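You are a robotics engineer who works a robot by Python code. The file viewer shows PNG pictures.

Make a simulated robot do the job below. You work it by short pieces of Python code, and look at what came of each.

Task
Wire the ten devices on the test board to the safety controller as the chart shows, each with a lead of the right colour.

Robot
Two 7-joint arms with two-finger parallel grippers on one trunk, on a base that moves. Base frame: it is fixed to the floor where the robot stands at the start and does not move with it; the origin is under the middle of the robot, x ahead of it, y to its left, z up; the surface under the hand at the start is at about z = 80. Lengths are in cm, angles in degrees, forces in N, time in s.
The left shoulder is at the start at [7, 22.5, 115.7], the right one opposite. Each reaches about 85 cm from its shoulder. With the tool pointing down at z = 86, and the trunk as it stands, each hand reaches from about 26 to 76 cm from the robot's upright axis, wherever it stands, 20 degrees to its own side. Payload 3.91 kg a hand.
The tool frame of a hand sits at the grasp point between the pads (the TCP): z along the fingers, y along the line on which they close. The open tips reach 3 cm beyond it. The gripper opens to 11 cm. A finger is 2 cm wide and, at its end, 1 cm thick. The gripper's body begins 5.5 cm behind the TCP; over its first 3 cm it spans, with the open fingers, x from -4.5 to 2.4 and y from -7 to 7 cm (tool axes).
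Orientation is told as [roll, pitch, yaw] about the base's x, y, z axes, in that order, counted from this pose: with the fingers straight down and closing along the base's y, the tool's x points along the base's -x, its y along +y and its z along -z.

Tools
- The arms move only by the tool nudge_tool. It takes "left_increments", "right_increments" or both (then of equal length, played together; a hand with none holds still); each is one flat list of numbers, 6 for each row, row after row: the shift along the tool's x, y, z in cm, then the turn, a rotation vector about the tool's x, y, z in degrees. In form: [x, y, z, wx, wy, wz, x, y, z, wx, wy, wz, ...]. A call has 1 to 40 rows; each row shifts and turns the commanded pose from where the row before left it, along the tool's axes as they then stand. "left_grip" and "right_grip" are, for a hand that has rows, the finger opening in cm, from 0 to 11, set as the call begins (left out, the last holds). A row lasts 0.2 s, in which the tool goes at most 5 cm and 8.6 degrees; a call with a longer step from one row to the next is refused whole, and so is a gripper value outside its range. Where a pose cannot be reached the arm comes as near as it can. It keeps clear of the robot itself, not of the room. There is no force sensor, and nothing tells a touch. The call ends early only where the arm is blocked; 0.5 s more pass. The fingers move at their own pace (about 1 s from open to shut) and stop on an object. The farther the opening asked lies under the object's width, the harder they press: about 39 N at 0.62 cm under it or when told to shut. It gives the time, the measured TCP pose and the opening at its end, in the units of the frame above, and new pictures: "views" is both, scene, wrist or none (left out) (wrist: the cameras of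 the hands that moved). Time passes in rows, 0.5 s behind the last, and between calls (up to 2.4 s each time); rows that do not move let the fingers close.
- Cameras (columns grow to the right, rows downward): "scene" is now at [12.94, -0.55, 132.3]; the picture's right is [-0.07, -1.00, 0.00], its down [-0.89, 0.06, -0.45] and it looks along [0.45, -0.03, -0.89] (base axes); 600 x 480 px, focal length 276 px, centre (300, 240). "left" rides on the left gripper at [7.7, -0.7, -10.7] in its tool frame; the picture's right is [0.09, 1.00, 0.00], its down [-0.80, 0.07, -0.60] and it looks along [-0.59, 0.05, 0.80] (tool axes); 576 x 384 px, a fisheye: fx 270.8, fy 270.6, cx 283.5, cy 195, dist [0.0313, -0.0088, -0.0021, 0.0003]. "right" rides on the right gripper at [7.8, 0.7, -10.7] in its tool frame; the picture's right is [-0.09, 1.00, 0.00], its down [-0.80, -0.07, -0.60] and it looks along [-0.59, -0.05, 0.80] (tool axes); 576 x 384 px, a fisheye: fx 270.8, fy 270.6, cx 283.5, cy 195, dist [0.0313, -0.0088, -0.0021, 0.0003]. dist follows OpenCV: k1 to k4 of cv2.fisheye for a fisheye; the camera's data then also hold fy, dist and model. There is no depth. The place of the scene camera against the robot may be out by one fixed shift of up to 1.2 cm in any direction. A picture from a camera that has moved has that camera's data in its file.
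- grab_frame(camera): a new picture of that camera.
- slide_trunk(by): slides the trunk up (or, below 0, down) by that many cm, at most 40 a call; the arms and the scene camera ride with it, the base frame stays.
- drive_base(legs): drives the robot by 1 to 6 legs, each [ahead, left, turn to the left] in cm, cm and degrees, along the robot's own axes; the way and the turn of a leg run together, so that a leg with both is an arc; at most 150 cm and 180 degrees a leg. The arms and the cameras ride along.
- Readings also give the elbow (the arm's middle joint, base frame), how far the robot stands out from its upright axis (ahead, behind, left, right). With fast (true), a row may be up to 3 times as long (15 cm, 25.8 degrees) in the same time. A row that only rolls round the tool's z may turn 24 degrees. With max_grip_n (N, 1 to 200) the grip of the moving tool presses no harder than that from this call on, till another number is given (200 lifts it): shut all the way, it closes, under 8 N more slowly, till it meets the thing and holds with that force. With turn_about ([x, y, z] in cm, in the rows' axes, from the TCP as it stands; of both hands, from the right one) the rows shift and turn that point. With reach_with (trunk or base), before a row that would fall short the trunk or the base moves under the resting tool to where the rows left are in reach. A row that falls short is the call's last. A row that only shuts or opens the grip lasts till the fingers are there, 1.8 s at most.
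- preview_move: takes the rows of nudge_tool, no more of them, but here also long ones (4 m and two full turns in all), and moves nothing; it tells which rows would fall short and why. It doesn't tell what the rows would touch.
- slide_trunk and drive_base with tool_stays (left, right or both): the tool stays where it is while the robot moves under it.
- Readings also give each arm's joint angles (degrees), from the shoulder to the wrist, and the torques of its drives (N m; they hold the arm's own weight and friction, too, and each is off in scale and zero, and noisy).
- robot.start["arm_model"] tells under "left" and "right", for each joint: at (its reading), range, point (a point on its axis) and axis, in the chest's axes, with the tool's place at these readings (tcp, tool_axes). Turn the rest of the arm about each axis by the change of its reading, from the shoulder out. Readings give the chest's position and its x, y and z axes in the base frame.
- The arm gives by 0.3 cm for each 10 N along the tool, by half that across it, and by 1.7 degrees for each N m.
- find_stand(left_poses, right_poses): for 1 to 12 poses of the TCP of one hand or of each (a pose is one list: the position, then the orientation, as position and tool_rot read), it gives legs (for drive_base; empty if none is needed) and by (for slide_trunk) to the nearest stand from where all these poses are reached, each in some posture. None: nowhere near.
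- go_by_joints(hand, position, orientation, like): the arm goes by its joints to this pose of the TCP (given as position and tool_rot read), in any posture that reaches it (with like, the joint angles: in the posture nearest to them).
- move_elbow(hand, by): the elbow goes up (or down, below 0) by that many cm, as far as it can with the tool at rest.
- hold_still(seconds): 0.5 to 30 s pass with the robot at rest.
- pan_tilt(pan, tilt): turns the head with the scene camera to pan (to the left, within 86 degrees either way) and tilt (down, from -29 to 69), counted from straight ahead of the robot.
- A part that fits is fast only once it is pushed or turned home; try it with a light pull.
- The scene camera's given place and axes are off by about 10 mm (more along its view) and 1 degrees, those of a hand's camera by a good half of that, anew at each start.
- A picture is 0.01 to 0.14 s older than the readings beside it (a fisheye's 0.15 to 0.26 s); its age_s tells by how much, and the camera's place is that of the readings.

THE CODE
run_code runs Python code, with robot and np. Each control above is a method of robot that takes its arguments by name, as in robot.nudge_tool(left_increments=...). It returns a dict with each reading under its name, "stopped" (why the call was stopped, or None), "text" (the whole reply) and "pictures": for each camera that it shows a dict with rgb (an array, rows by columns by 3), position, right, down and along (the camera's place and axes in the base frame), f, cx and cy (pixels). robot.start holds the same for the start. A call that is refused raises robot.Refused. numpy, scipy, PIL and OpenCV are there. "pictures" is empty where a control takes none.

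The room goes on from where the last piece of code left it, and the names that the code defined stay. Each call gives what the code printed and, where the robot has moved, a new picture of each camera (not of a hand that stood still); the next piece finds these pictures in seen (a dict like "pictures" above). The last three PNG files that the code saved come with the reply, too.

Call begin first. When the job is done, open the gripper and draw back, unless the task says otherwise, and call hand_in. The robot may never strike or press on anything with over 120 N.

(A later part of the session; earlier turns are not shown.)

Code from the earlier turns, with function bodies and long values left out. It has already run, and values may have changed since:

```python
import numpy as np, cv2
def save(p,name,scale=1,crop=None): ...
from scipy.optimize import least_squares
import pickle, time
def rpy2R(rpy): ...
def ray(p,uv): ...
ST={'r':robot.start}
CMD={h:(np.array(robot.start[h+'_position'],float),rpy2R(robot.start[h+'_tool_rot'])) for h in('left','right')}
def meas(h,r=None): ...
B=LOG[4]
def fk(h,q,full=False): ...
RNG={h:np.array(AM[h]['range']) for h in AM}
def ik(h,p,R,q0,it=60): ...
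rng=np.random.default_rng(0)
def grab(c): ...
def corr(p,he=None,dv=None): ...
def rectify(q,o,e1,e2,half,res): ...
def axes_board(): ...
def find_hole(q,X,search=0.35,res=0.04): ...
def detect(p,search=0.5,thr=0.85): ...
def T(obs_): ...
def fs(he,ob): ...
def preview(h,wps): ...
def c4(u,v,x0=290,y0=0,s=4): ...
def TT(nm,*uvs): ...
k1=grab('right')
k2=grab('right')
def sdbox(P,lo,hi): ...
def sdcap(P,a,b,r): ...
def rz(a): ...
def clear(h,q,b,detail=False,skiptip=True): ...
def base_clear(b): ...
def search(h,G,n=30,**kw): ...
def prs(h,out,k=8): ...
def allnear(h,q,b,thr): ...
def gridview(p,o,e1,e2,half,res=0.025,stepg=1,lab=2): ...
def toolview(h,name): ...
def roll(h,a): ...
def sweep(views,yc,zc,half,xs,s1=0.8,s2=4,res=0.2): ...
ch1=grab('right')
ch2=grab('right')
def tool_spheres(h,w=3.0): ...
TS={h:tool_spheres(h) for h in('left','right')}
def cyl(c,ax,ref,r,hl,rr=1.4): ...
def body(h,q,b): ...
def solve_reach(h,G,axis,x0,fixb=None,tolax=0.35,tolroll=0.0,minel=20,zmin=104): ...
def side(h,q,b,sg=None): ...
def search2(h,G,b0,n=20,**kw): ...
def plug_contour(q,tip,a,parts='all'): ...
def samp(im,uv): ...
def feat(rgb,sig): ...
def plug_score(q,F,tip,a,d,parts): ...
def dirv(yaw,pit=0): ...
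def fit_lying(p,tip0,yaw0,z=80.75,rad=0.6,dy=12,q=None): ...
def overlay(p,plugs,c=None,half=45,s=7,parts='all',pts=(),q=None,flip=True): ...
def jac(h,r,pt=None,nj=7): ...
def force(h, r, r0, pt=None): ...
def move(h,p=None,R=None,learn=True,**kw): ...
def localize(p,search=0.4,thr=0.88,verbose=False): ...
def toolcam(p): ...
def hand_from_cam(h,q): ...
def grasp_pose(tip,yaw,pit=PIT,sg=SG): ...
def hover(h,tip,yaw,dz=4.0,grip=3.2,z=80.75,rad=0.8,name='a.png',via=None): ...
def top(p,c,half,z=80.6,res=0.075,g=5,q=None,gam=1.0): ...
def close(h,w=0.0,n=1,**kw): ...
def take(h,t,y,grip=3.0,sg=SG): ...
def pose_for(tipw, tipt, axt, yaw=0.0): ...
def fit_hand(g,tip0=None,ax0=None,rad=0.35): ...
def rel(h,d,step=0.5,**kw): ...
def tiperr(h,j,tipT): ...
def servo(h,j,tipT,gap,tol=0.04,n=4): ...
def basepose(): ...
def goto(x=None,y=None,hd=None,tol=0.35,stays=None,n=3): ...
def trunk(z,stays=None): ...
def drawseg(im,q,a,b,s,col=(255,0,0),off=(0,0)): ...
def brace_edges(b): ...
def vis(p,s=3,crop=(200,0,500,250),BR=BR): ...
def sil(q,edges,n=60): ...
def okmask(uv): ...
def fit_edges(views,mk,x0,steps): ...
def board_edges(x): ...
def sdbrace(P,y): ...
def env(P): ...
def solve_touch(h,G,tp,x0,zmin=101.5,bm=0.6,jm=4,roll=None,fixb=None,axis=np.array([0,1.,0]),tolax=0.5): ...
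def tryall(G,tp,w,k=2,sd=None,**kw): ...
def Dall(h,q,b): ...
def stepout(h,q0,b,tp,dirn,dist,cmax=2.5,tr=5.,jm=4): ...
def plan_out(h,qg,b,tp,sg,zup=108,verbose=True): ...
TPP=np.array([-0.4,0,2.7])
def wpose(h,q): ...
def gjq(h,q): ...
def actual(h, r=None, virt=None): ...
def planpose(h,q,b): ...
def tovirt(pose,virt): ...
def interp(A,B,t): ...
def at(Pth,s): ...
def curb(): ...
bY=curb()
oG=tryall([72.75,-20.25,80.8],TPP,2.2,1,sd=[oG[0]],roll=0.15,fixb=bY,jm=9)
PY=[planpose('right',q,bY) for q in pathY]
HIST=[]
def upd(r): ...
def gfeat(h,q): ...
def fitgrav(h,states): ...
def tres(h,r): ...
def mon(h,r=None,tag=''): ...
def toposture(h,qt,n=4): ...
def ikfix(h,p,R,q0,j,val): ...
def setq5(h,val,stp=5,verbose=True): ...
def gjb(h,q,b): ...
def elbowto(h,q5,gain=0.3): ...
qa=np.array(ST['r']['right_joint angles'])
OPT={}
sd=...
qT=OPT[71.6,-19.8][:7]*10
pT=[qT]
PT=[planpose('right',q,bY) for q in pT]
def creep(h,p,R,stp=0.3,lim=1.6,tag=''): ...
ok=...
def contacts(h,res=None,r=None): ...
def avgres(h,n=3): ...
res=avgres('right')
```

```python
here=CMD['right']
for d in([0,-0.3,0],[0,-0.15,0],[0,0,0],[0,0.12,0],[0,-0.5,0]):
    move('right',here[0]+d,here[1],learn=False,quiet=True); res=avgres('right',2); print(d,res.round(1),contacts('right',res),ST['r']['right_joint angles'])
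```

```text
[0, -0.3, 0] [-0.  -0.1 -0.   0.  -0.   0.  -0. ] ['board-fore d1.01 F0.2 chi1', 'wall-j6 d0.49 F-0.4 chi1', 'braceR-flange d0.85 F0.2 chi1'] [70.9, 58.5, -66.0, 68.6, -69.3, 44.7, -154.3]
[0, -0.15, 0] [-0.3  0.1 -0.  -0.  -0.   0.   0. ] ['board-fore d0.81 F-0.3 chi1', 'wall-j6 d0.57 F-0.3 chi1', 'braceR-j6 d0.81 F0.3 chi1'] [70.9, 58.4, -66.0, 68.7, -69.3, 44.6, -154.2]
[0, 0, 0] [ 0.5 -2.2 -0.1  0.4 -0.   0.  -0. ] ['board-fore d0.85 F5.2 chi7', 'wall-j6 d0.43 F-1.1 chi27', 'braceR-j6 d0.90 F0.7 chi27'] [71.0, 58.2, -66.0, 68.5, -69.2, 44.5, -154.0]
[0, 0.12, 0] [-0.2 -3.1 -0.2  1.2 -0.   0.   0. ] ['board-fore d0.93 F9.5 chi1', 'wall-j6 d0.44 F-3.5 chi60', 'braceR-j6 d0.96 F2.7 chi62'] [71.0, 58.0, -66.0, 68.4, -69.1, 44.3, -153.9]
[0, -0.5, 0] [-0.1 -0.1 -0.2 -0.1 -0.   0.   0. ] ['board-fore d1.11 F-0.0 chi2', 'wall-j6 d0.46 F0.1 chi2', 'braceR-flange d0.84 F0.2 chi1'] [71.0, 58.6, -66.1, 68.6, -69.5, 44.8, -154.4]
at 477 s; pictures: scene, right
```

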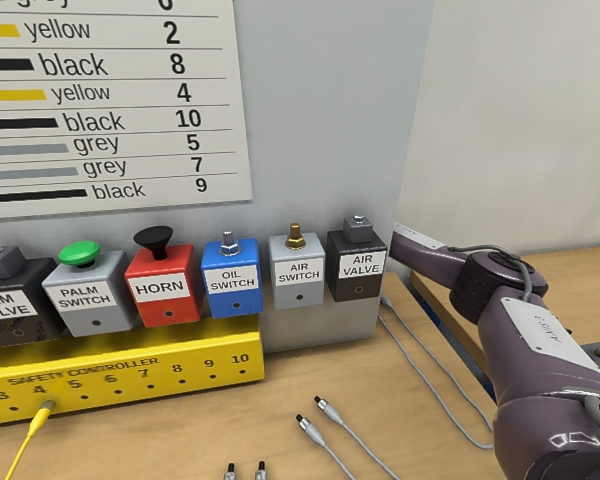

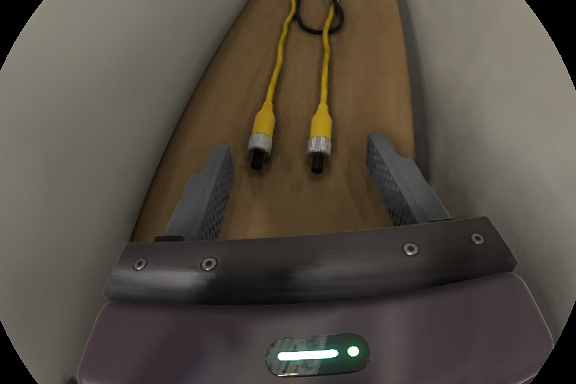

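```python
ADJ={'fore':0.9}
_body=body
def body(h,q,b):
    P_,rad,names,p,R=_body(h,q,b); key=(h,len(names),tuple(ADJ.items()))
    if key not in _adjc: _adjc[key]=np.array([ADJ.get(n,0) for n in names])
    return P_,rad+_adjc[key],names,p,R
_adjc={}
qa=np.array(ST['r']['right_joint angles']); bb=bY/[1,1,10,1]
print('model vs actual',Dall('right',qa,bY)[0].min(),allnear('right',qa,bY,1.2),actual('right'),planpose('right',qa,bY)[0]-meas('right')[0])
sd=[np.r_[qa/10,bb,0],np.r_[6.3,5.4,-5.4,6.3,-7.3,3.9,-14.9,bb,0]]
kw=dict(sd=sd,roll=0.12,fixb=bY,jm=9)
tryall([72.9,-20.6,80.8],TPP,2.0,1,**kw); tryall([72.9,-23,80.8],TPP,2.0,1,**kw); tryall([71.6,-20.2,80.8],TPP,7.3,1,**kw)
sd2=[np.r_[5.9,5.5,-4.9,6.7,-6.7,4.8,16.3,bb,0],np.r_[6.0,5.0,-4.4,6.7,-6.5,3.9,13.0,bb,0]]
tryall([69.0,-20.05,81.5],[-0.9,-6.0,2.8],11,1,sd=sd2,fixb=bY,jm=6)
tryall([72.85,-19.7,81.5],[-0.9,-6.0,2.8],11,1,sd=sd2,fixb=bY,jm=6);
```

```text
model vs actual 0.030245819168863264 {'board-fore': 0.0, 'wall-j6': 0.9, 'braceR-flange': 0.5, 'braceR-fore': 0.5, 'braceR-j5': 0.9, 'braceR-j6': 0.5} {'board-fore': 0.21, 'wall-j6': 0.46, 'braceR-fore': 0.75, 'braceR-flange': 0.84} [-0.37  0.05 -0.01]
[72.9, -20.6, 80.8] [-0.4  0.   2.7] 2.0
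0.17 [  62.   54.  -55.   62.  -71.   45. -150.] [  8.  -23.4  25.  103.7] [-17.  66. -97.] {'board-fore': 0.2, 'wall-j6': 0.2, 'table-box': 0.5, 'dev-fore': 3.5, 'footR-flange': 2.0, 'braceR-j6': 0.2}
     {'board-fore': 0.2, 'wall-body': 0.3, 'wall-j6': 0.2, 'table-box': 0.5, 'braceR-flange': 0.2, 'braceR-j6': 0.2}
[72.9, -23, 80.8] [-0.4  0.   2.7] 2.0
0.4 [  69.   57.  -62.   64.  -75.   38. -149.] [  8.  -23.4  25.  103.7] [-12.  55. -93.] {'board-fore': 0.4, 'wall-j6': 0.4, 'table-box': 2.4, 'dev-fore': 3.8, 'footR-box': 2.8, 'braceR-flange': 0.4}
     {'board-fore': 0.4, 'wall-body': 0.5, 'wall-j6': 0.4, 'braceR-flange': 0.4}
[71.6, -20.2, 80.8] [-0.4  0.   2.7] 7.3
-0.13 [  67.   55.  -67.   62.  -64.   55. -157.] [  8.  -23.4  25.  103.7] [ -0.  71. -74.] {'board-fore': -0.1, 'wall-j6': -0.1, 'table-box': -0.1, 'dev-fore': 3.2, 'footR-flange': 1.3, 'braceR-j6': -0.1}
     {'board-fore': -0.1, 'wall-j6': -0.1, 'table-box': -0.1, 'braceR-flange': -0.0, 'braceR-fore': 0.2, 'braceR-j6': -0.1}
[69.0, -20.05, 81.5] [-0.9, -6.0, 2.8] 11
0.19 [ 58.  56. -52.  66. -61.  55. 166.] [  8.  -23.4  25.  103.7] [76. 44.  2.] {'board-fore': 0.2, 'wall-j6': 0.2, 'table-body': 2.7, 'dev-fore': 3.5, 'footR-j6': 3.5, 'braceR-j6': 0.2}
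     {'board-fore': 0.2, 'wall-j6': 0.2, 'braceR-j5': 0.6, 'braceR-j6': 0.2}
[72.85, -19.7, 81.5] [-0.9, -6.0, 2.8] 11
0.43 [ 50.  52. -34.  66. -66.  43. 147.] [  8.  -23.4  25.  103.7] [78. 26. -0.] {'board-fore': 0.4, 'wall-j6': 0.4, 'table-body': 3.1, 'dev-fore': 3.9, 'footR-j6': 4.5, 'braceR-j6': 0.4}
     {'board-fore': 0.4, 'wall-box': 0.8, 'wall-j6': 0.4, 'braceR-j6': 0.4}
at 477 s; pictures: none, as the robot has not moved
```

```python
WS=1/np.array([0.45,0.45,0.25,0.25,0.08,0.07,0.04])
def probe(h,d,n=16,stp=0.1,back=0.35):
    d=np.array(d,float); d/=np.linalg.norm(d)
    for i in range(n):
        r=move(h,CMD[h][0]+stp*d,None,learn=False,quiet=True); res=tres(h,r)
        if ((res*WS)**2).sum()>30:
            res=(res+avgres(h,1))/2
            if ((res*WS)**2).sum()>26:
                print(i,'hit',res.round(1),contacts(h,res),np.round(r[h+'_joint angles'])); move(h,CMD[h][0]-back*d,None,learn=False,quiet=True); return True
    print('no hit',contacts(h)); return False
rel('right',[0,-0.5,0]); home=CMD['right']
probe('right',[1,0,0]); move('right',*home,learn=False,step=0.4); rel('right',[0,-1.0,0])
probe('right',[-1,0,0]); move('right',*home,learn=False,step=0.4); mon('right')
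```

```text
6 hit [ 0.1  0.6  0.4 -0.5  0.4 -0.2 -0. ] ['board-fore d0.47 F-2.8 chi37', 'wall-j6 d-0.10 F5.6 chi10', 'braceR-flange d0.99 F-2.5 chi24'] [  75.   59.  -71.   67.  -69.   48. -155.]
0 hit [-1.4  0.4 -0.2  1.2 -0.5  0.1  0. ] ['board-fore d1.03 F3.1 chi72', 'wall-j6 d0.39 F-8.2 chi7', 'braceR-flange d0.09 F4.0 chi31'] [  74.   61.  -70.   69.  -68.   48. -154.]
 [  74   60  -70   69  -68   47 -153] res [-0.3 -0.2 -0.  -0.4  0.   0.1  0. ] [('board-fore', 0.46), ('wall-j6', 0.5), ('braceR-flange', 0.56)]
at 485 s; pictures: scene, right
```

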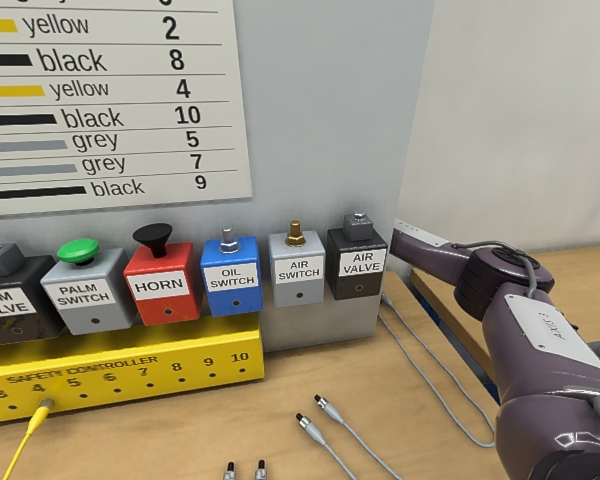

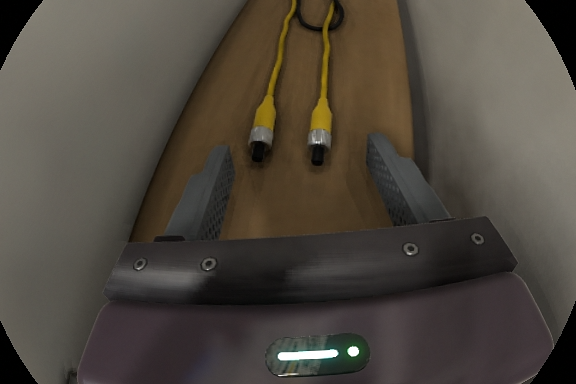

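```python
def foreinfo(h):
    r=ST['r']; q=r[h+'_joint angles']; p,R,pts,axs=fk(h,q,True); pm,Rm=meas(h); M=Rm@R.T; pts=(pts-p)@M.T+pm; axs=axs@M.T
    d=pts[3]-pts[4]; d/=np.linalg.norm(d); e=np.array([60.9,-45.0]); n=np.array([-d[1],d[0],0]); n/=np.linalg.norm(n); n*=np.sign(n[:2]@(e-pts[4,:2]))
    s=(e-pts[4,:2])@d[:2]/(d[:2]@d[:2]); dist=max(n[:2]@(np.array([x,-45.0])-pts[4,:2]) for x in(60.9,)) ; dist2=n[:2]@(np.array([59.65,-45.0])-pts[4,:2])
    return 'line dist %.2f/%.2f at s=%.1f, n.a5=%.2f n.a4=%.2f'%(dist,dist2,s,n@axs[4],n@axs[3])
print([foreinfo('right')])
move('right',*PT[3],step=0.6); move('right',*at(PY,4),step=1,grip=3); move('right',*at(PY,6),step=1); mon('right'); 
for by in(0,5,-9):
    if by: 
        for k in range(2): upd(robot.move_elbow(hand='right',by=by/2)); mon('right')
    h0=CMD['right']; a=actual('right'); d=max(0,a.get('board-fore',1)-0.5); rel('right',[0,d,0])
    for i in range(22):
        r=rel('right',[0,0.12,0]); res=tres('right',r)
        if ((res*WS)**2).sum()>24: print('hit',foreinfo('right'),contacts('right'),np.round(r['right_joint angles'])); break
    else: print('no hit',foreinfo('right'))
    move('right',*h0,learn=False,step=1)
```

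```text
['line dist 4.62/5.22 at s=12.9, n.a5=-0.98 n.a4=-0.17']
 [  80   64  -59   77  -72   47 -134] res [ 0.5 -0.4 -0.1 -0.2 -0.1  0.1  0. ] [('board-fore', 1.13), ('wall-j6', 2.13), ('wall-body', 2.17)]
hit line dist 4.24/4.91 at s=10.9, n.a5=-0.98 n.a4=-0.21 ['board-fore d0.04 F9.7 chi30'] [  79.   62.  -58.   77.  -70.   44. -131.]
 [  93   68  -79   80  -60   53 -126] res [-0.3  0.4  0.2  0.2 -0.1 -0.1  0. ] [('board-fore', 1.0), ('wall-body', 1.98), ('wall-j6', 1.98)]
 [ 109   69 -101   83  -46   57 -117] res [-0.5  0.2  0.2  0.2 -0.1 -0.1 -0. ] [('board-fore', 0.68), ('wall-body', 2.01), ('braceR-fore', 2.09)]
hit line dist 4.17/4.90 at s=8.2, n.a5=-0.99 n.a4=0.09 ['board-fore d-0.01 F4.5 chi13', 'braceR-fore d1.16 F3.4 chi13'] [ 108.   68. -100.   83.  -44.   56. -115.]
 [  87   66  -69   78  -66   50 -130] res [ 0.2 -0.8 -0.2 -0.3  0.   0.1 -0. ] [('board-fore', 1.08), ('wall-body', 1.98), ('wall-j6', 1.98)]
 [  75   61  -47   74  -81   41 -138] res [ 0.7 -0.5 -0.3 -0.5 -0.1  0.1 -0. ] [('board-fore', 1.4), ('wall-j6', 1.94), ('wall-body', 1.98)]
hit line dist 4.29/4.96 at s=11.4, n.a5=-0.97 n.a4=-0.22 ['board-fore d0.10 F8.2 chi22'] [  80.   61.  -57.   76.  -72.   44. -132.]
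at 519 s; pictures: scene, right
```

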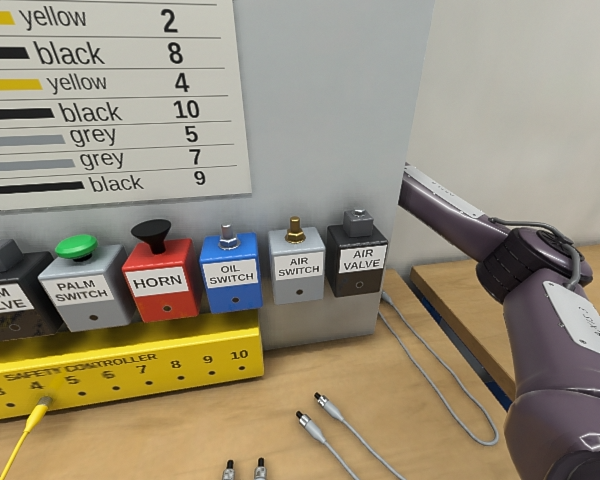

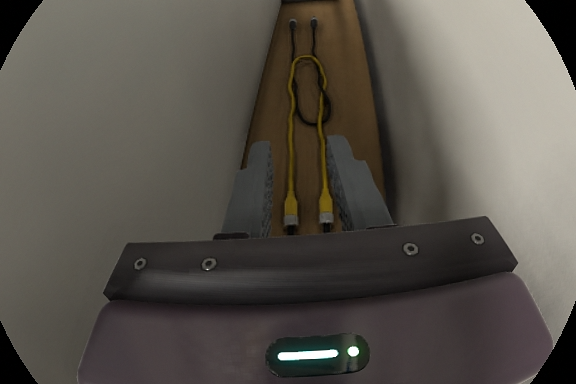

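```python
ADJ={'fore':0.95,'flange':0.12}
def quick(G,tp,w,b,sd,**kw):
    TS['right']=tool_spheres('right',w); best=None
    for s0 in sd:
        x,ok=solve_touch('right',np.array(G),np.array(tp),np.r_[s0[:7],np.array(b)/[1,1,10,1],0],fixb=b,jm=9,**kw)
        if ok and (best is None or x[11]>best[11]): best=x
    return best
sd=[np.r_[6.7,5.5,-6.7,6.2,-6.4,5.5,-15.7],np.r_[6.3,5.4,-5.4,6.3,-7.3,3.9,-14.9]]
b1=bY+[0.37,0,0,0]
for db in([0,0,0,0],[1,0,0,0],[0,-1,0,0],[1.5,-1.5,0,0],[1.5,-1.5,5,0],[2,-3,0,0]):
    b=b1+db; print(db,[round(quick(G,TPP,w,b,sd,roll=ro)[11],2) for G,w,ro in[([72.9,-20.6,80.8],2,0.12),([71.6,-19.9,80.8],7.3,0.01),([69.05,-21,80.8],2,0.12),([72.5,-23,80.8],4,0.05)]])
def col_edges_for(p):
    b=p['st']['robot x, y, heading']; M=rz(b[2])
    return lambda x:[(M@[xx,yy,60]+[b[0],b[1],0],M@[xx,yy,88]+[b[0],b[1],0]) for xx in x[:2] for yy in(-x[2],x[2])]
ims=[]
for p in(k1,k2,ch1,ch2):
    q=corr(p); im=(255*(cv2.resize(p['rgb'],None,fx=3,fy=3,interpolation=cv2.INTER_CUBIC)/255.)**0.55).astype(np.uint8)
    for (a,b),col in zip(col_edges_for(p)([-4.3,-14.5,8.8]),[(255,0,0),(0,255,0),(0,128,255),(255,255,0)]): drawseg(im,q,a,b,3,col)
    ims.append(im[0:660,1050:1728])
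save(np.hstack(ims[:3]),'a.png')
save(np.hstack([gridview(p,list(p['st']['robot x, y, heading'][:2])+[z],[0,-1,0],[-1,0,0],(34,34),0.1,2,4)[:360] for p,z in((B,5),(B,20))]),'b.png')
```

```text
[0, 0, 0, 0] [np.float64(0.22), np.float64(-0.12), np.float64(-0.4), np.float64(0.36)]
[1, 0, 0, 0] [np.float64(0.41), np.float64(0.15), np.float64(-0.06), np.float64(0.61)]
[0, -1, 0, 0] [np.float64(0.35), np.float64(0.05), np.float64(-0.22), np.float64(0.52)]
[1.5, -1.5, 0, 0] [np.float64(0.64), np.float64(0.43), np.float64(0.2), np.float64(0.89)]
[1.5, -1.5, 5, 0] [np.float64(0.66), np.float64(0.45), np.float64(0.25), np.float64(0.91)]
[2, -3, 0, 0] [np.float64(0.73), np.float64(0.54), np.float64(0.34), np.float64(0.95)]
at 519 s; pictures: b.png
```

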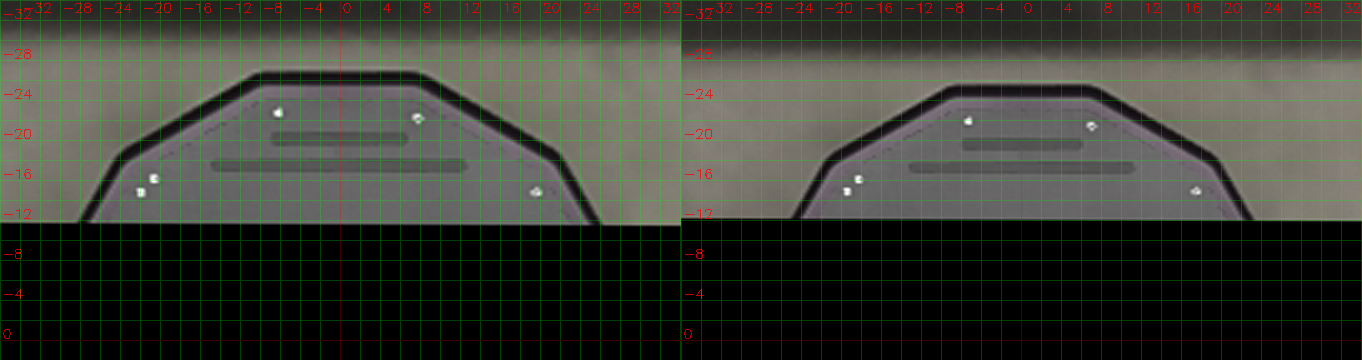

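View /workdir/runs/start0/a.png

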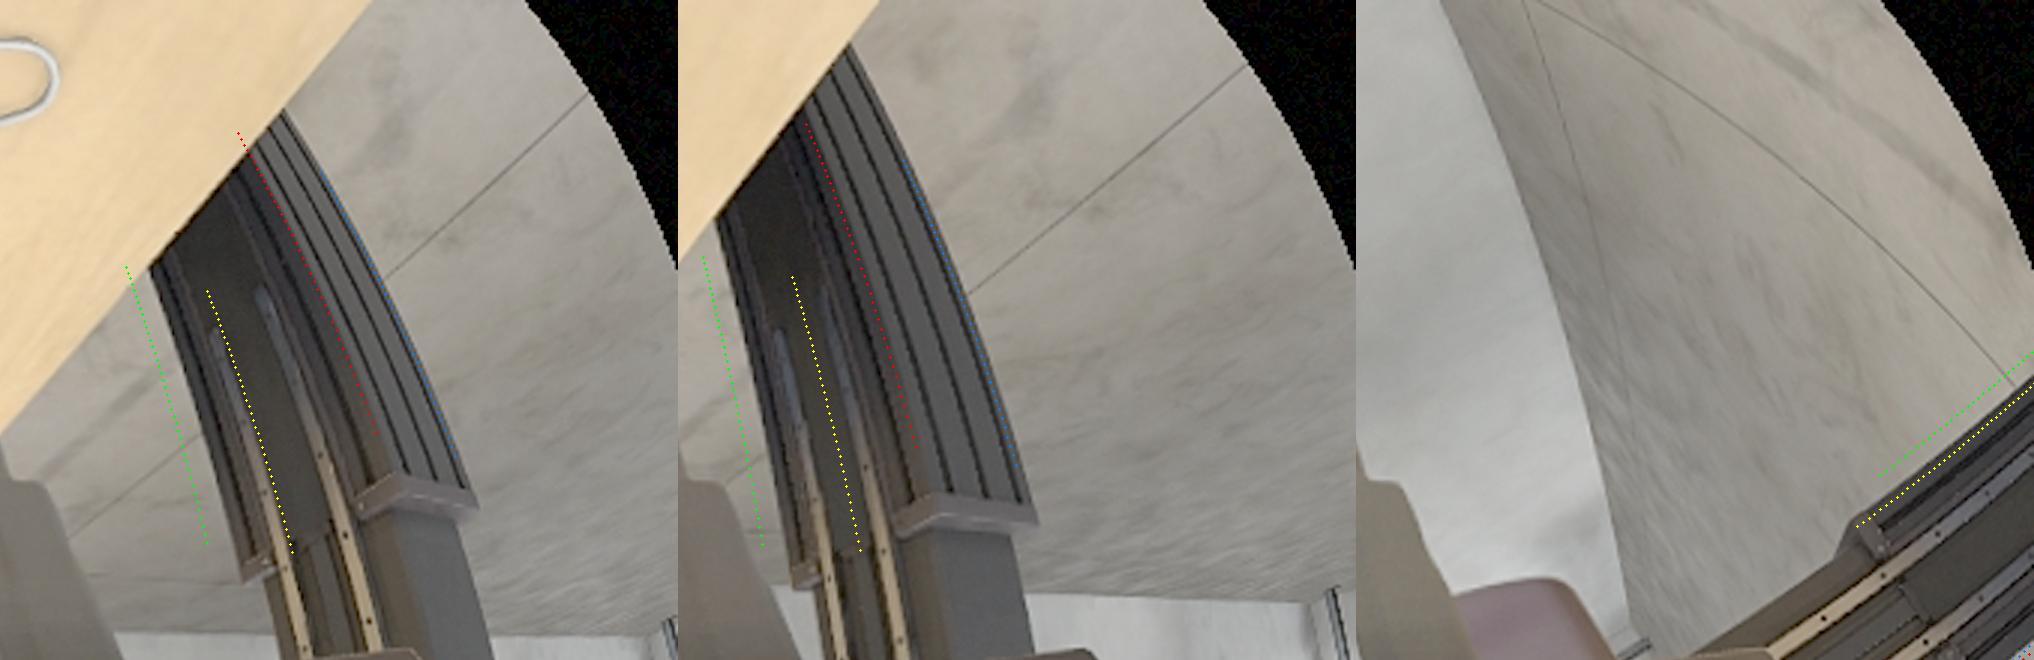

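```python
E_=[(k1,(385,465),0,-1),(k2,(247,470),0,-1),(k1,(238,560),0,1),(k1,(152,275),0,1),(k2,(112,560),0,1),(k2,(44,240),0,1),(k1,(465,475),1,-1),(k2,(347,480),1,-1),(ch1,(514,505),0,1)]
def fcol(x):
    out=[]
    for p,uv,i,sg in E_:
        q=corr(p); d=ray(q,c4(uv[0]+1050,uv[1],0,0,3))[:2]; d/=np.linalg.norm(d); b=p['st']['robot x, y, heading']; X=(rz(b[2])@[x[i],sg*x[2],0])[:2]+b[:2]-q['position'][:2]
        out.append(d[0]*X[1]-d[1]*X[0])
    return out
s=least_squares(fcol,[-4,-14,8]); print(s.x,s.fun)
for s in [8,10,12,14,16,19]: r=move('right',*at(PY,s),step=1.5); 
mon('right')
for s in [21,23,25]: r=move('right',*at(PY,s),step=1.5); 
mon('right'); move('right',PY[25][0]+[-3,-4,0],PY[25][1],step=1.5); mon('right')
```

```text
[ -6.02 -17.08   7.67] [ 0.05  0.04 -0.07 -0.08  0.11 -0.1  -0.19  0.14  0.13]
 [  89   81  -43   76  -64   45 -118] res [-0.2  0.2 -0.1  0.3 -0.   0.  -0. ] [('wall-tip', 2.52), ('wall-finger', 2.56), ('wall-body', 2.62)]
 [  90   91  -37   70  -62   41 -113] res [-0.2  0.4 -0.4  0.3  0.1  0.1  0.1] [('wall-tip', 1.85), ('wall-finger', 2.66)]
 [  92   92  -32   64  -75   41 -122] res [-0.4 -0.5  0.4  0.  -0.1 -0.1 -0. ] []
at 533 s; pictures: scene, right
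```

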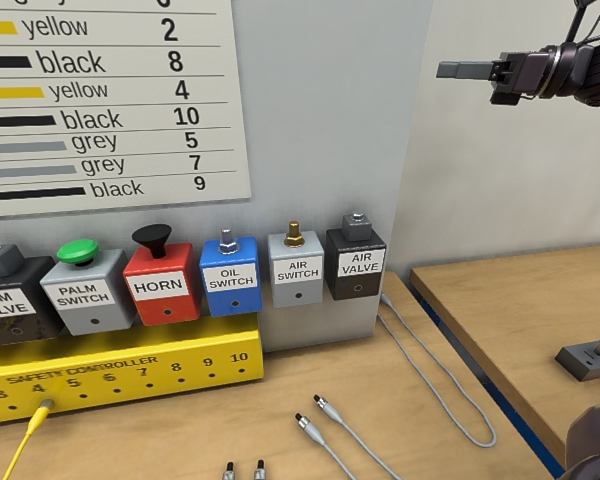

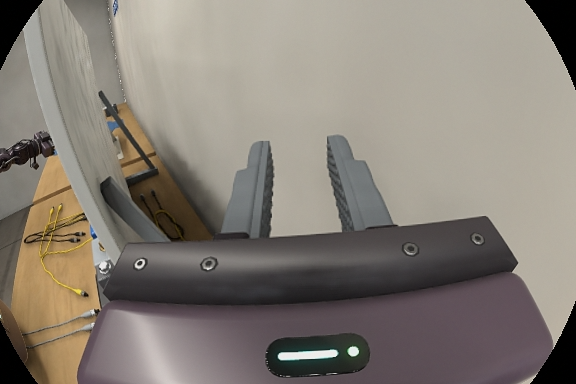

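```python
for hd in(18,25,30,35):
    x=9.7-1.3-(-6.02*np.cos(np.radians(hd))+7.67*np.sin(np.radians(hd))); y=-53+np.sqrt(31.1**2-(17.1-x)**2); b=np.array([x+0.37,y,hd,103.7])
    print(hd,round(x,1),round(y,1),[round(float(quick(G,TPP,w,b,sd,roll=ro)[11]),2) for G,w,ro in[([72.9,-20.6,80.8],2,0.12),([71.3,-19.5,80.8],6.8,0.01),([69.05,-21,80.8],2,0.12),([72,-22,80.8],4,0.02)]])
```

```text
18 11.8 -22.4 [0.58, 0.26, 0.16, 0.72]
25 10.6 -22.6 [0.56, 0.26, 0.17, 0.71]
30 9.8 -22.8 [0.5, 0.2, 0.14, 0.65]
35 8.9 -23.0 [-0.03, 0.07, 0.05, 0.51]
at 533 s; pictures: none, as the robot has not moved
```

```python
move('right',CMD['right'][0]+[-3,-2,0],step=1.5); mon('right')
for tgt in[(8.6,-22.6,22),(10,-22.55,22),(11.0,-22.5,22)]:
    t0=ST['r']['time_s']; goto(*tgt,n=1,tol=0.15); print(ST['r']['time_s']-t0,ST['r']['stopped'],ST['r']['chest axes'][2])
mon('right'); print(ST['r']['left_position'],curb())
```

```text
[  94   96  -32   66  -78   44 -122] res [-0.4 -0.5  0.6 -0.4 -0.1 -0.1 -0.1] []
base [  8.56 -22.33  21.9 ]
1.6000000000000227 None [0.0027, 0.0009, 1.0]
base [  9.93 -22.78  22.  ]
1.3999999999999773 None [0.0023, 0.0005, 1.0]
base [ 10.94 -22.95  21.8 ]
1.400000000000091 None [0.0023, 0.0005, 1.0]
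 [  93   96  -32   66  -78   44 -122] res [ 0.4  0.1  0.2  0.2 -0.1  0.1  0. ] []
[47.04, 50.95, 106.39] [ 10.94 -22.95  21.86 103.77]
at 538 s; pictures: scene, right, left
```

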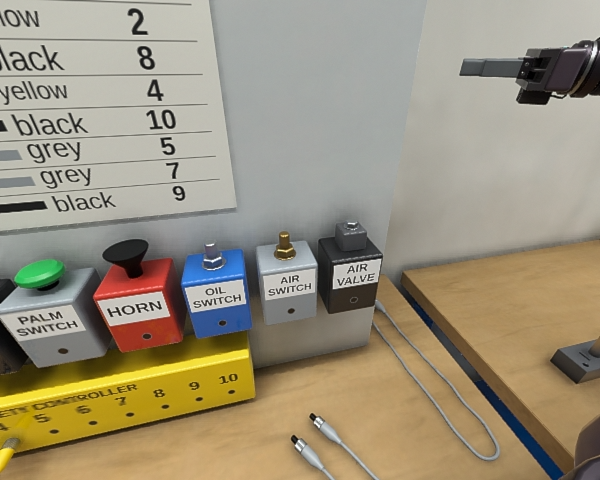

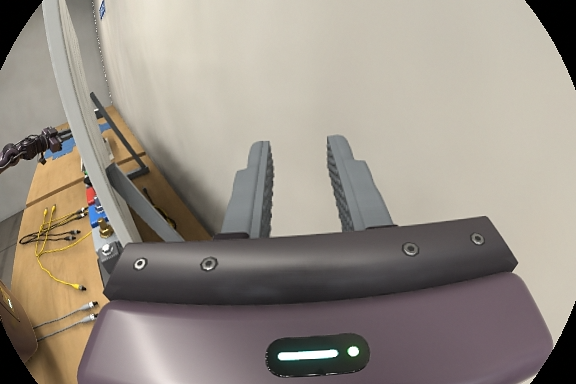

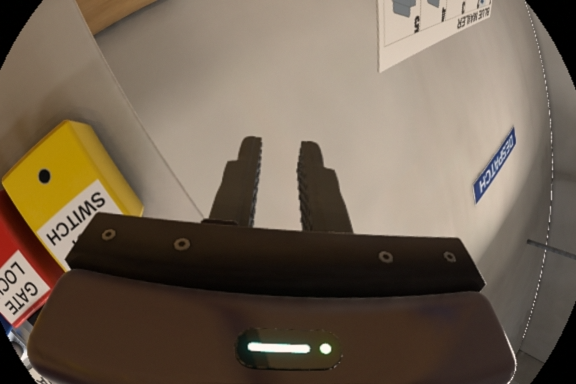

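```python
move('left',CMD['left'][0]+[-7,0,0]); mon('right')
bY=curb()+[0.3,0,0,0]; print(bY,planpose('right',ST['r']['right_joint angles'],bY)[0]-meas('right')[0])
for G,w in[([71.2,-19.4,80.8],6.6),([71.5,-19.4,80.8],7.2),([71.2,-19.0,80.8],6.6)]:
    x=quick(G,TPP,w,bY,sd,roll=0.01); p,R=planpose('right',x[:7]*10,bY)
    print(G,round(x[11],2),(x[:7]*10).round(),'tips',p+R@[-0.5,-w/2,3],p+R@[-0.5,w/2,3],'z',R[:,2],allnear('right',x[:7]*10,bY,x[11]+0.3))
xT=quick([71.25,-19.4,80.8],TPP,6.7,bY,sd,roll=0.01); qY=xT[:7]*10
TS['right']=tool_spheres('right',4.0); pathY=plan_out('right',qY,bY,TPP,1); PY=[planpose('right',q,bY) for q in pathY]
q0=np.array(ST['r']['right_joint angles']); n=len(pathY)-1
for s in(n,n-3,n-6): print(s,[round(float(Dall('right',q0+(pathY[s]-q0)*t,bY)[0].min()),1) for t in np.linspace(0,1,9)])
```

```text
[  93   96  -31   65  -78   44 -122] res [-0.   0.   0.1 -0.1  0.   0.1  0.1] []
[ 11.24 -22.95  21.86 103.77] [-0.22 -0.4   0.37]
[71.2, -19.4, 80.8] 0.26 [  58.   51.  -50.   69.  -75.   40. -158.] tips [ 67.96 -20.09  80.62] [ 74.3  -18.26  80.55] z [-0.26  0.88 -0.41] {'board-fore': 0.3, 'wall-j5': 0.5, 'wall-j6': 0.3, 'braceR-fore': 0.3, 'braceR-j6': 0.3}
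[71.5, -19.4, 80.8] 0.29 [  58.   52.  -50.   70.  -74.   39. -156.] tips [ 67.96 -20.12  80.62] [ 74.91 -18.23  80.55] z [-0.24  0.88 -0.42] {'board-fore': 0.3, 'wall-j5': 0.6, 'wall-j6': 0.3, 'braceR-fore': 0.3, 'braceR-j6': 0.3}
[71.2, -19.0, 80.8] 0.17 [  57.   51.  -50.   68.  -74.   41. -158.] tips [ 67.96 -19.69  80.63] [ 74.3  -17.85  80.56] z [-0.26  0.89 -0.37] {'board-fore': 0.2, 'wall-j5': 0.4, 'wall-j6': 0.2, 'table-box': 0.4, 'braceR-fore': 0.2, 'braceR-j6': 0.2}
0 0.26 0.36 [  58.   51.  -50.   69.  -74.   40. -157.] [ 71.2 -19.4  80.8] [ -1.  66. -75.]
1 0.64 0.74 [  60.   54.  -50.   73.  -76.   36. -156.] [ 71.5 -20.4  82.3] [  4.  61. -71.]
2 0.99 1.05 [  62.   55.  -49.   75.  -77.   34. -155.] [ 71.9 -21.4  83.6] [  6.  58. -69.]
3 1.21 1.28 [  63.   56.  -48.   77.  -78.   33. -153.] [ 72.  -21.9  85.3] [  7.  57. -69.]
4 1.50 1.58 [  65.   58.  -46.   79.  -79.   35. -152.] [ 71.7 -22.   88.8] [ 10.  59. -66.]
5 1.80 1.88 [  67.   58.  -44.   80.  -80.   37. -150.] [ 71.4 -22.1  92.3] [ 13.  61. -63.]
6 2.11 2.19 [  69.   60.  -42.   81.  -80.   39. -149.] [ 71.2 -22.3  95.8] [ 18.  63. -59.]
7 2.42 2.44 [  68.   60.  -39.   82.  -79.   42. -146.] [ 70.8 -22.2  99.3] [ 24.  67. -53.]
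8 2.50 2.50 [  69.   60.  -37.   82.  -78.   43. -145.] [ 70.8 -22.1 101.2] [ 28.  68. -50.]
9 2.50 2.50 [  69.   60.  -36.   82.  -78.   43. -144.] [ 71.  -22.1 102.8] [ 32.  68. -46.]
10 2.50 2.50 [  70.   60.  -35.   82.  -77.   43. -143.] [ 71.2 -22.1 104.4] [ 37.  69. -43.]
11 2.50 2.50 [  71.   60.  -34.   83.  -76.   43. -141.] [ 71.4 -22.3 106.1] [ 41.  69. -40.]
12 2.50 2.50 [  71.   60.  -33.   83.  -75.   43. -140.] [ 71.6 -22.4 107.7] [ 46.  69. -36.]
13 2.50 2.45 [  72.   60.  -32.   83.  -74.   42. -139.] [ 71.8 -22.7 109.3] [ 50.  69. -33.]
14 2.50 2.49 [  74.   63.  -30.   82.  -74.   42. -138.] [ 72.6 -25.2 112.7] [ 59.  68. -28.]
15 2.50 2.48 [  75.   66.  -28.   82.  -74.   42. -137.] [ 73.2 -27.7 114.4] [ 61.  68. -29.]
16 2.50 2.48 [  75.   68.  -27.   81.  -74.   42. -136.] [ 73.7 -30.2 116. ] [ 64.  68. -30.]
17 2.50 2.48 [  76.   71.  -25.   80.  -73.   42. -135.] [ 74.3 -32.7 117.6] [ 67.  68. -30.]
18 2.50 2.48 [  76.   73.  -24.   79.  -73.   41. -134.] [ 74.9 -35.2 119. ] [ 70.  68. -31.]
19 2.50 2.55 [  76.   75.  -23.   78.  -72.   41. -133.] [ 75.5 -37.7 120.2] [ 73.  69. -32.]
20 2.50 2.48 [  77.   77.  -22.   77.  -72.   41. -132.] [ 75.8 -40.2 121.6] [ 77.  69. -31.]
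21 2.50 2.48 [  77.   79.  -21.   76.  -71.   40. -131.] [ 75.8 -42.7 123.2] [ 82.  70. -30.]
22 2.50 2.48 [  78.   81.  -20.   75.  -71.   40. -130.] [ 75.9 -45.2 124.6] [ 87.  70. -29.]
23 2.50 2.48 [  78.   83.  -19.   74.  -70.   39. -129.] [ 76.  -47.7 125.8] [ 91.  71. -28.]
24 2.50 2.48 [  78.   85.  -19.   72.  -69.   38. -128.] [ 76.  -50.2 126.9] [ 96.  71. -26.]
25 2.50 2.50 [  79.   86.  -18.   71.  -69.   38. -127.] [ 76.1 -52.7 127.8] [101.  72. -25.]
25 [7.1, 6.5, 5.8, 5.2, 4.6, 4.0, 3.5, 3.0, 2.5]
22 [7.1, 6.3, 5.5, 4.8, 4.1, 3.6, 3.2, 2.8, 2.5]
19 [7.1, 5.9, 4.9, 4.1, 3.4, 3.0, 2.7, 2.6, 2.5]
at 539 s; pictures: scene, left
```

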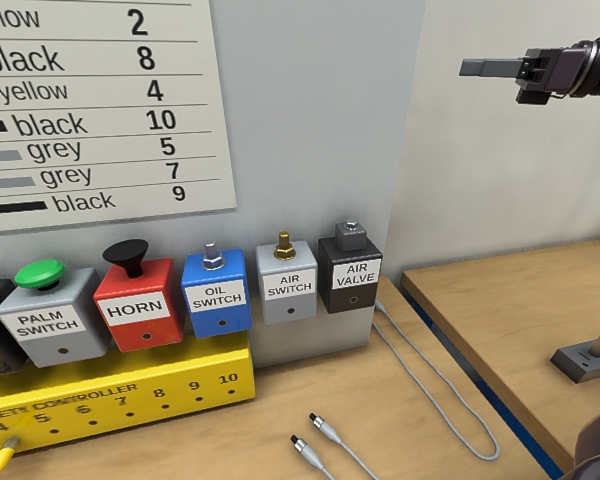

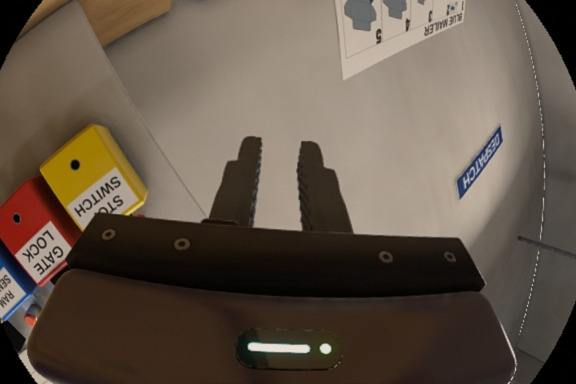

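```python
def touching(h,r=None): return ((tres(h,r or ST['r'])*WS)**2).sum()>30
def creep(h,p,R,stp=0.3,quiet=False):
    A=CMD[h]; B=(np.array(p,float),R); j6a=A[0]-22*A[1][:,2]; j6b=B[0]-22*R[:,2]
    n=max(1,int(np.ceil(max(np.linalg.norm(A[0]-B[0]),np.linalg.norm(j6a-j6b))/stp)))
    for t in np.linspace(0,1,n+1)[1:]:
        r=move(h,*interp(A,B,t),learn=False,quiet=True); pm,Rm=meas(h)
        if touching(h):
            res=(tres(h,r)+avgres(h,1))/2
            if ((res*WS)**2).sum()>26: print('CONTACT',(pm+Rm@TPP).round(2),res.round(1),contacts(h,res)); return False
    if not quiet: mon(h,tag=str((pm+Rm@TPP).round(2)))
    return True
for s in(23,20,17,14): gjb('right',pathY[s],bY); mon('right',tag=s)
assert ST['r']['right_joint angles'][4]<-60
for s in [12,10,8,6,5,4]:
    r=move('right',*at(PY,s),step=1.5); assert not touching('right')
mon('right'); elbowto('right',-76); close('right',6.7)
ok=creep('right',*PY[3],stp=0.8) and creep('right',*PY[2],stp=0.5)
if ok: elbowto('right',-76); ok=creep('right',*PY[1])
print(meas('right')[0]-CMD['right'][0])
g=grab('right'); L=[]
for t0_,y0 in[((72.9,-21.05),-86),((69.05,-21.45),-85)]: t,y,sc_=fit_lying(g,t0_,y0,rad=0.4); print(t,y,sc_)
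```

```text
23 [  84   83  -24   72  -71   39 -129] res [ 0.5 -0.4 -0.1 -0.3  0.1  0.1  0. ] [('wall-tip', 2.55)]
20 [  80   78  -26   77  -71   42 -131] res [-0.2 -0.6 -0.1 -0.1  0.1 -0.1  0. ] [('wall-tip', 2.41), ('wall-finger', 2.67), ('wall-body', 2.76)]
17 [  82   73  -34   81  -70   45 -133] res [ 0.6  0.3  0.2  0.4 -0.1  0.1  0. ] [('wall-body', 2.47)]
14 [  78   66  -37   83  -68   46 -135] res [ 0.7 -0.2  0.3  0.1 -0.   0.1  0.1] [('wall-body', 2.46), ('braceR-body', 2.53)]
 [  76   63  -63   82  -69   42 -146] res [-0.4 -0.5 -0.8 -0.2 -0.2 -0.1 -0. ] [('board-fore', 1.12), ('braceR-flange', 1.45), ('wall-j6', 1.62)]
elb [  68   60  -52   80  -75   38 -150] res [ 0.6  0.1 -0.2 -0.3  0.   0.1  0. ] [('board-fore', 1.33), ('braceR-flange', 1.47), ('wall-body', 1.56)]
[ 72.19 -21.89  85.38] [  71   61  -61   80  -70   39 -149] res [-0.7  0.4  0.  -0.   0.1 -0.   0. ] [('wall-j6', 1.02), ('wall-body', 1.04), ('board-fore', 1.09)]
[ 71.79 -21.47  83.6 ] [  69   60  -62   79  -69   40 -151] res [-0.4 -0.1  0.2  0.   0.1 -0.1  0.1] [('braceR-fore', 0.78), ('board-fore', 0.81), ('braceR-j6', 0.85)]
elb [  64   57  -52   76  -75   36 -154] res [-0.  -0.4  0.2 -0.3 -0.   0.  -0. ] [('braceR-flange', 0.9), ('braceR-j6', 0.92), ('board-fore', 0.95)]
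CONTACT [ 71.7  -20.91  82.95] [-2.5 -0.1 -1.3  0.9  0.1  0.   0. ] ['board-fore d0.74 F4.8 chi54', 'wall-j6 d0.89 F-3.7 chi55', 'braceR-fore d0.60 F3.9 chi43']
[-0.01  0.04 -0.05]
[ 72.85 -20.92  80.75] -86.30654722479512 0.43040430067694757
[ 69.   -21.34  80.75] -84.15943171596085 0.43726295260662706
at 564 s; pictures: scene, right
```

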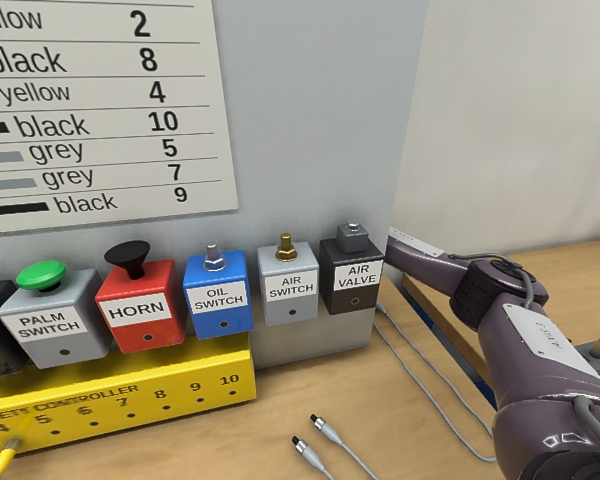

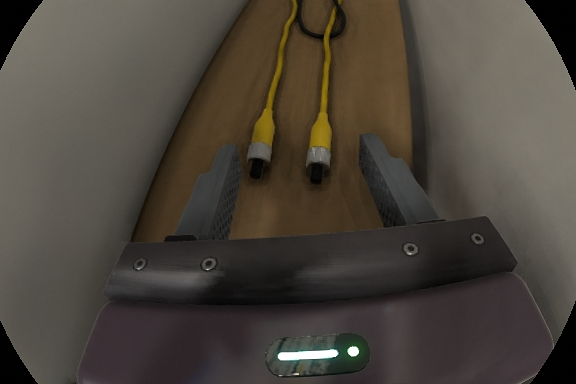

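```python
def armpts(h):
    q=ST['r'][h+'_joint angles']; p,R,pts,axs=fk(h,q,True); pm,Rm=meas(h); M=Rm@R.T; return (pts-p)@M.T+pm,axs@M.T
def where(h,res):
    pts,axs=armpts(h); d=pts[3]-pts[4]; d/=np.linalg.norm(d)
    for s in(-2,2,6,10,14,18):
        X=pts[4]+s*d; J=-np.cross(axs,X-pts)/100; J[4:]=0; F=np.linalg.lstsq(J*WS[:,None],res*WS,rcond=None)[0]; print(s,X.round(1),F.round(1),(((res-J@F)*WS)**2).sum().round(1),'brace %.2f board %.2f'%(env(X[None])['braceR'][0],env(X[None])['board'][0]))
res=avgres('right',4); print(res); where('right',res); pts,axs=armpts('right'); print(pts[3:],axs[4],axs[5])
rel('right',[0,-0.15,0.25]); mon('right')
```

```text
[-2.69  0.21 -1.4   0.83 -0.    0.03  0.01]
-2 [ 76.  -41.2 101. ] [9.3 1.4 4.9] 0.6 brace 6.84 board 15.09
2 [ 72.6 -43.4 100.6] [9.8 1.1 5.4] 0.4 brace 4.92 board 11.74
6 [ 69.3 -45.5 100.2] [10.6  0.7  6. ] 0.3 brace 5.73 board 8.41
10 [ 65.9 -47.7  99.7] [11.7  0.2  6.7] 0.3 brace 7.97 board 5.70
14 [ 62.6 -49.8  99.3] [13.2 -0.5  7.6] 0.6 brace 11.00 board 5.09
18 [ 59.2 -51.9  98.9] [15.8 -1.9  8.7] 1.5 brace 14.48 board 6.95
[[ 50.38 -57.61  97.78]
 [ 74.32 -42.29 100.78]
 [ 76.06 -38.87  94.34]
 [ 74.94 -34.27  91.55]] [ 0.6  -0.76 -0.24] [0.76 0.46 0.45]
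 [  66   59  -59   78  -70   40 -151] res [ 0.3 -1.1 -0.5  0.3 -0.2  0.  -0. ] [('braceR-j6', 0.76), ('braceR-fore', 0.8), ('wall-j6', 0.87)]
at 566 s; pictures: scene
```

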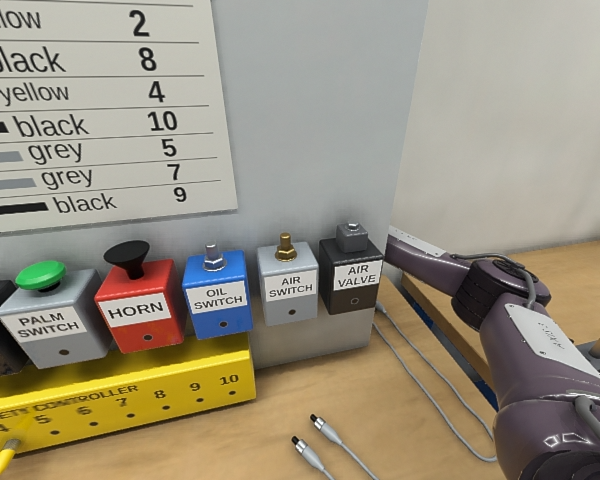

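```python
rC=HIST[-2]; J5=[3.7,4.25]
_a=np.linspace(0,2*np.pi,28,endpoint=False)
def _body(h,q,b):
    p,Rt,pts,axs=fk(h,q,True); S_,N=TS[h]
    Pn=[p+S_[:,:3]@Rt.T]; rad=[S_[:,3]]; names=list(N)
    def add(n,X,r): X=np.atleast_2d(X); Pn.append(X); rad.append(np.full(len(X),r)); names.extend([n]*len(X))
    t=np.linspace(0,1,6)[:,None]; add('upper',pts[1]+t*(pts[3]-pts[1]),5.5); add('elbow',pts[3],6.2)
    t=np.linspace(0.15,0.95,20)[:,None]; add('fore',pts[3]+t*(pts[4]-pts[3]),3.3)
    d=pts[5]-pts[4]; df=pts[3]-pts[4]
    add('j5',pts[4],3.7); add('j5',cyl(pts[4],axs[4],df,J5[0],J5[1],0.3),0.3); add('j56',(pts[4]+pts[5])/2,3.0); add('j6',pts[5],3.3); add('j6',cyl(pts[5],axs[5],d,3.3,3.3)[::2],1.4)
    Rb=rz(b[2]); o=np.array([b[0]+0.4*Rb[0,0],b[1]+0.4*Rb[1,0],b[3]])
    return np.vstack(Pn)@Rb.T+o,np.concatenate(rad),names,Rb@p+o,Rb@Rt
for J5 in([3.7,3.7],[3.7,4.25],[4.0,4.0],[4.25,4.25]): print(J5,actual('right',rC))
```

```text
[3.7, 3.7] {'braceR-j5': 0.57, 'braceR-fore': 0.6, 'braceR-j6': 0.69, 'board-fore': 0.74}
[3.7, 4.25] {'braceR-j5': 0.16, 'braceR-fore': 0.6, 'braceR-j6': 0.69, 'board-fore': 0.74}
[4.0, 4.0] {'braceR-j5': 0.15, 'braceR-fore': 0.6, 'braceR-j6': 0.69, 'board-fore': 0.74}
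[4.25, 4.25] {'braceR-j5': -0.16, 'braceR-fore': 0.6, 'braceR-j6': 0.69, 'board-fore': 0.74}
at 566 s; pictures: none, as the robot has not moved
```

```python
J5=[3.9,4.25]; print(actual('right',rC)); bY=curb()+[0.35,0.1,0,-0.1]
qa=np.array(ST['r']['right_joint angles']); print(planpose('right',qa,bY)[0]-meas('right')[0],allnear('right',qa,bY,1.0),actual('right'))
sd=[qa/10,np.r_[6.7,5.5,-6.7,6.2,-6.4,5.5,-15.7],np.r_[5.6,5.0,-4.4,6.6,-7.5,3.9,-15.5]]
for G,w,ro in[([71.25,-19.4,80.8],6.7,0.01),([71.8,-19.4,80.8],7.8,0.01),([71.5,-19.9,80.8],7.2,0.01),([72.85,-20.5,80.8],2,0.12),([69.0,-20.9,80.8],2,0.12),([72.5,-23,80.8],4,0.02)]:
    x=quick(G,TPP,w,bY,sd,roll=ro); p,R=planpose('right',x[:7]*10,bY)
    print(G,round(x[11],2),(x[:7]*10).round(),'tip',p+R@[-0.5,-w/2,3],'z',R[:,2],allnear('right',x[:7]*10,bY,x[11]+0.3))
```

```text
{'braceR-j5': 0.02, 'braceR-fore': 0.6, 'braceR-j6': 0.69, 'board-fore': 0.74}
[-0.13 -0.34  0.33] {'braceR-flange': 0.6, 'braceR-j5': 0.3, 'braceR-j6': 0.6} {'braceR-j5': 0.17, 'braceR-j6': 0.76, 'braceR-fore': 0.8, 'wall-j6': 0.87}
[71.25, -19.4, 80.8] 0.02 [  57.   52.  -48.   72.  -75.   36. -155.] tip [ 67.95 -20.05  80.61] z [-0.24  0.86 -0.45] {'board-fore': 0.1, 'wall-j5': 0.0, 'braceR-fore': 0.0, 'braceR-j5': 0.0, 'braceR-j6': 0.2}
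[71.8, -19.4, 80.8] 0.03 [  55.   51.  -44.   71.  -75.   35. -155.] tip [ 67.95 -20.07  80.62] z [-0.21  0.88 -0.43] {'board-fore': 0.3, 'wall-j5': 0.0, 'braceR-j5': 0.0, 'braceR-j6': 0.0}
[71.5, -19.9, 80.8] 0.08 [  57.   52.  -48.   72.  -75.   36. -155.] tip [ 67.95 -20.57  80.61] z [-0.22  0.86 -0.45] {'wall-j5': 0.1, 'braceR-j5': 0.1, 'braceR-j6': 0.1}
[72.85, -20.5, 80.8] 0.35 [  57.   53.  -46.   73.  -74.   30. -144.] tip [ 71.81 -20.41  80.68] z [-0.16  0.84 -0.51] {'board-fore': 0.6, 'wall-body': 0.6, 'wall-j5': 0.4, 'braceR-j5': 0.4, 'braceR-j6': 0.4}
[69.0, -20.9, 80.8] -0.04 [  66.   55.  -63.   72.  -75.   46. -153.] tip [ 67.96 -21.02  80.69] z [-0.34  0.82 -0.46] {'wall-j5': -0.0, 'braceR-fore': -0.0, 'braceR-j5': 0.0, 'braceR-j6': -0.0}
[72.5, -23, 80.8] 0.67 [  67.   57.  -59.   76.  -75.   31. -149.] tip [ 70.5  -23.23  80.57] z [-0.17  0.76 -0.63] {'board-fore': 0.9, 'wall-body': 0.9, 'wall-j5': 0.7, 'wall-j6': 0.9, 'braceR-flange': 0.7, 'braceR-j5': 0.7, 'braceR-j6': 0.8}
at 566 s; pictures: none, as the robot has not moved
```

```python
def base_clear(b):
    Rb=rz(b[2])[:2,:2]; col=np.array([[-6,7.7],[-6,-7.7],[-17.1,7.7],[-17.1,-7.7]])@Rb.T+b[:2]
    legs=np.array([[17.1,-53],[17.1,54.3],[17,-70.6],[17,70.8],[30,-53],[30,54.2]])
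    return np.r_[9.7+0.35-0.6-col[:,0],np.linalg.norm(legs-b[:2],axis=1)-30.0]
TS['right']=tool_spheres('right',7.0); out=[]; t0=time.time(); lo,hi=RNG['right'].T; G=np.array([71.4,-19.5,80.8])
for k in range(22):
    b=np.array([11,-22.8,rng.uniform(0,30),rng.uniform(102,130)]); Rg=rz(rng.uniform(5,20))@rpy2R([0,rng.uniform(50,72),-90])
    pc=rz(b[2]).T@(G-Rg@TPP-[b[0],b[1],b[3]]); best=None
    for _ in range(8):
        q,ok=ik('right',pc,rz(b[2]).T@Rg,lo+(hi-lo)*(0.1+0.8*rng.random(7))); s_=side('right',q,b)-(0 if ok else 10)
        if best is None or s_>best[0]: best=(s_,q)
    x,ok=solve_touch('right',G,TPP,np.r_[best[1]/10,b/[1,1,10,1],-1],roll=0.01,jm=8,zmin=102)
    if ok: out.append(x)
    if time.time()-t0>100: break
out.sort(key=lambda x:-x[11]); prs('right',out,8)
```

```text
0.12 [  55.   48.  -46.   71.  -76.   31. -156.] [ 11.9 -22.9  20.  105.3] [ -1.  62. -77.] {'board-fore': 0.1, 'wall-j5': 0.1, 'table-box': 1.5, 'dev-fore': 3.4, 'footR-flange': 4.1, 'braceR-j5': 0.1}
-0.11 [  60.   54.  -55.   72.  -68.   47. -153.] [ 11.6 -22.9  21.6 102. ] [ -2.  70. -76.] {'board-fore': 1.0, 'wall-j6': -0.1, 'table-box': -0.1, 'dev-fore': 4.5, 'footR-flange': 1.7, 'braceR-j5': -0.1}
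-0.32 [  92.   16. -139.   53.   56.   61.  -63.] [ 14.6 -22.5  -1.7 102. ] [ -0.  72. -74.] {'board-fore': -0.3, 'wall-j6': -0.1, 'table-box': -0.3, 'dev-fore': 3.5, 'footR-j5': 0.2, 'braceR-j5': -0.3}
-0.43 [  83.   22. -139.   54.   50.   58.  -76.] [ 14.3 -22.5   3.8 110.9] [ -0.  73. -76.] {'board-fore': -0.4, 'wall-j6': 0.9, 'table-box': -0.4, 'dev-fore': 3.0, 'footR-flange': 1.0, 'braceR-j6': -0.4}
-0.61 [  69.   57. -101.   68.   -9.   64. -126.] [ 10.7 -23.   24.5 113.2] [ -2.  74. -76.] {'board-fore': -0.0, 'wall-j6': -0.1, 'table-box': -0.6, 'dev-fore': 3.3, 'footR-flange': 0.7, 'braceR-j5': -0.6}
-0.68 [  61.   63. -100.   66.    0.   66. -124.] [ 10.  -23.2  31.2 116.7] [ -0.  74. -74.] {'board-fore': -0.6, 'wall-j6': -0.2, 'table-box': -0.7, 'dev-fore': 2.7, 'footR-flange': 0.7, 'braceR-j5': -0.7}
-0.72 [  74.   59.  -79.   80.  -47.   50. -137.] [ 11.9 -22.8  19.9 102. ] [ -1.  67. -78.] {'board-fore': 0.8, 'wall-j6': 0.8, 'table-box': 0.6, 'dev-fore': 4.0, 'footR-flange': 2.8, 'braceR-fore': -0.7}
-0.76 [  81.   46. -123.   61.   26.   69.  -97.] [ 10.4 -21.6  17.7 109.6] [ -0.  74. -72.] {'board-fore': -0.7, 'wall-j6': -0.1, 'table-box': -0.8, 'dev-fore': 2.6, 'footR-flange': 0.6, 'braceR-j5': -0.8}
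at 566 s; pictures: none, as the robot has not moved
```

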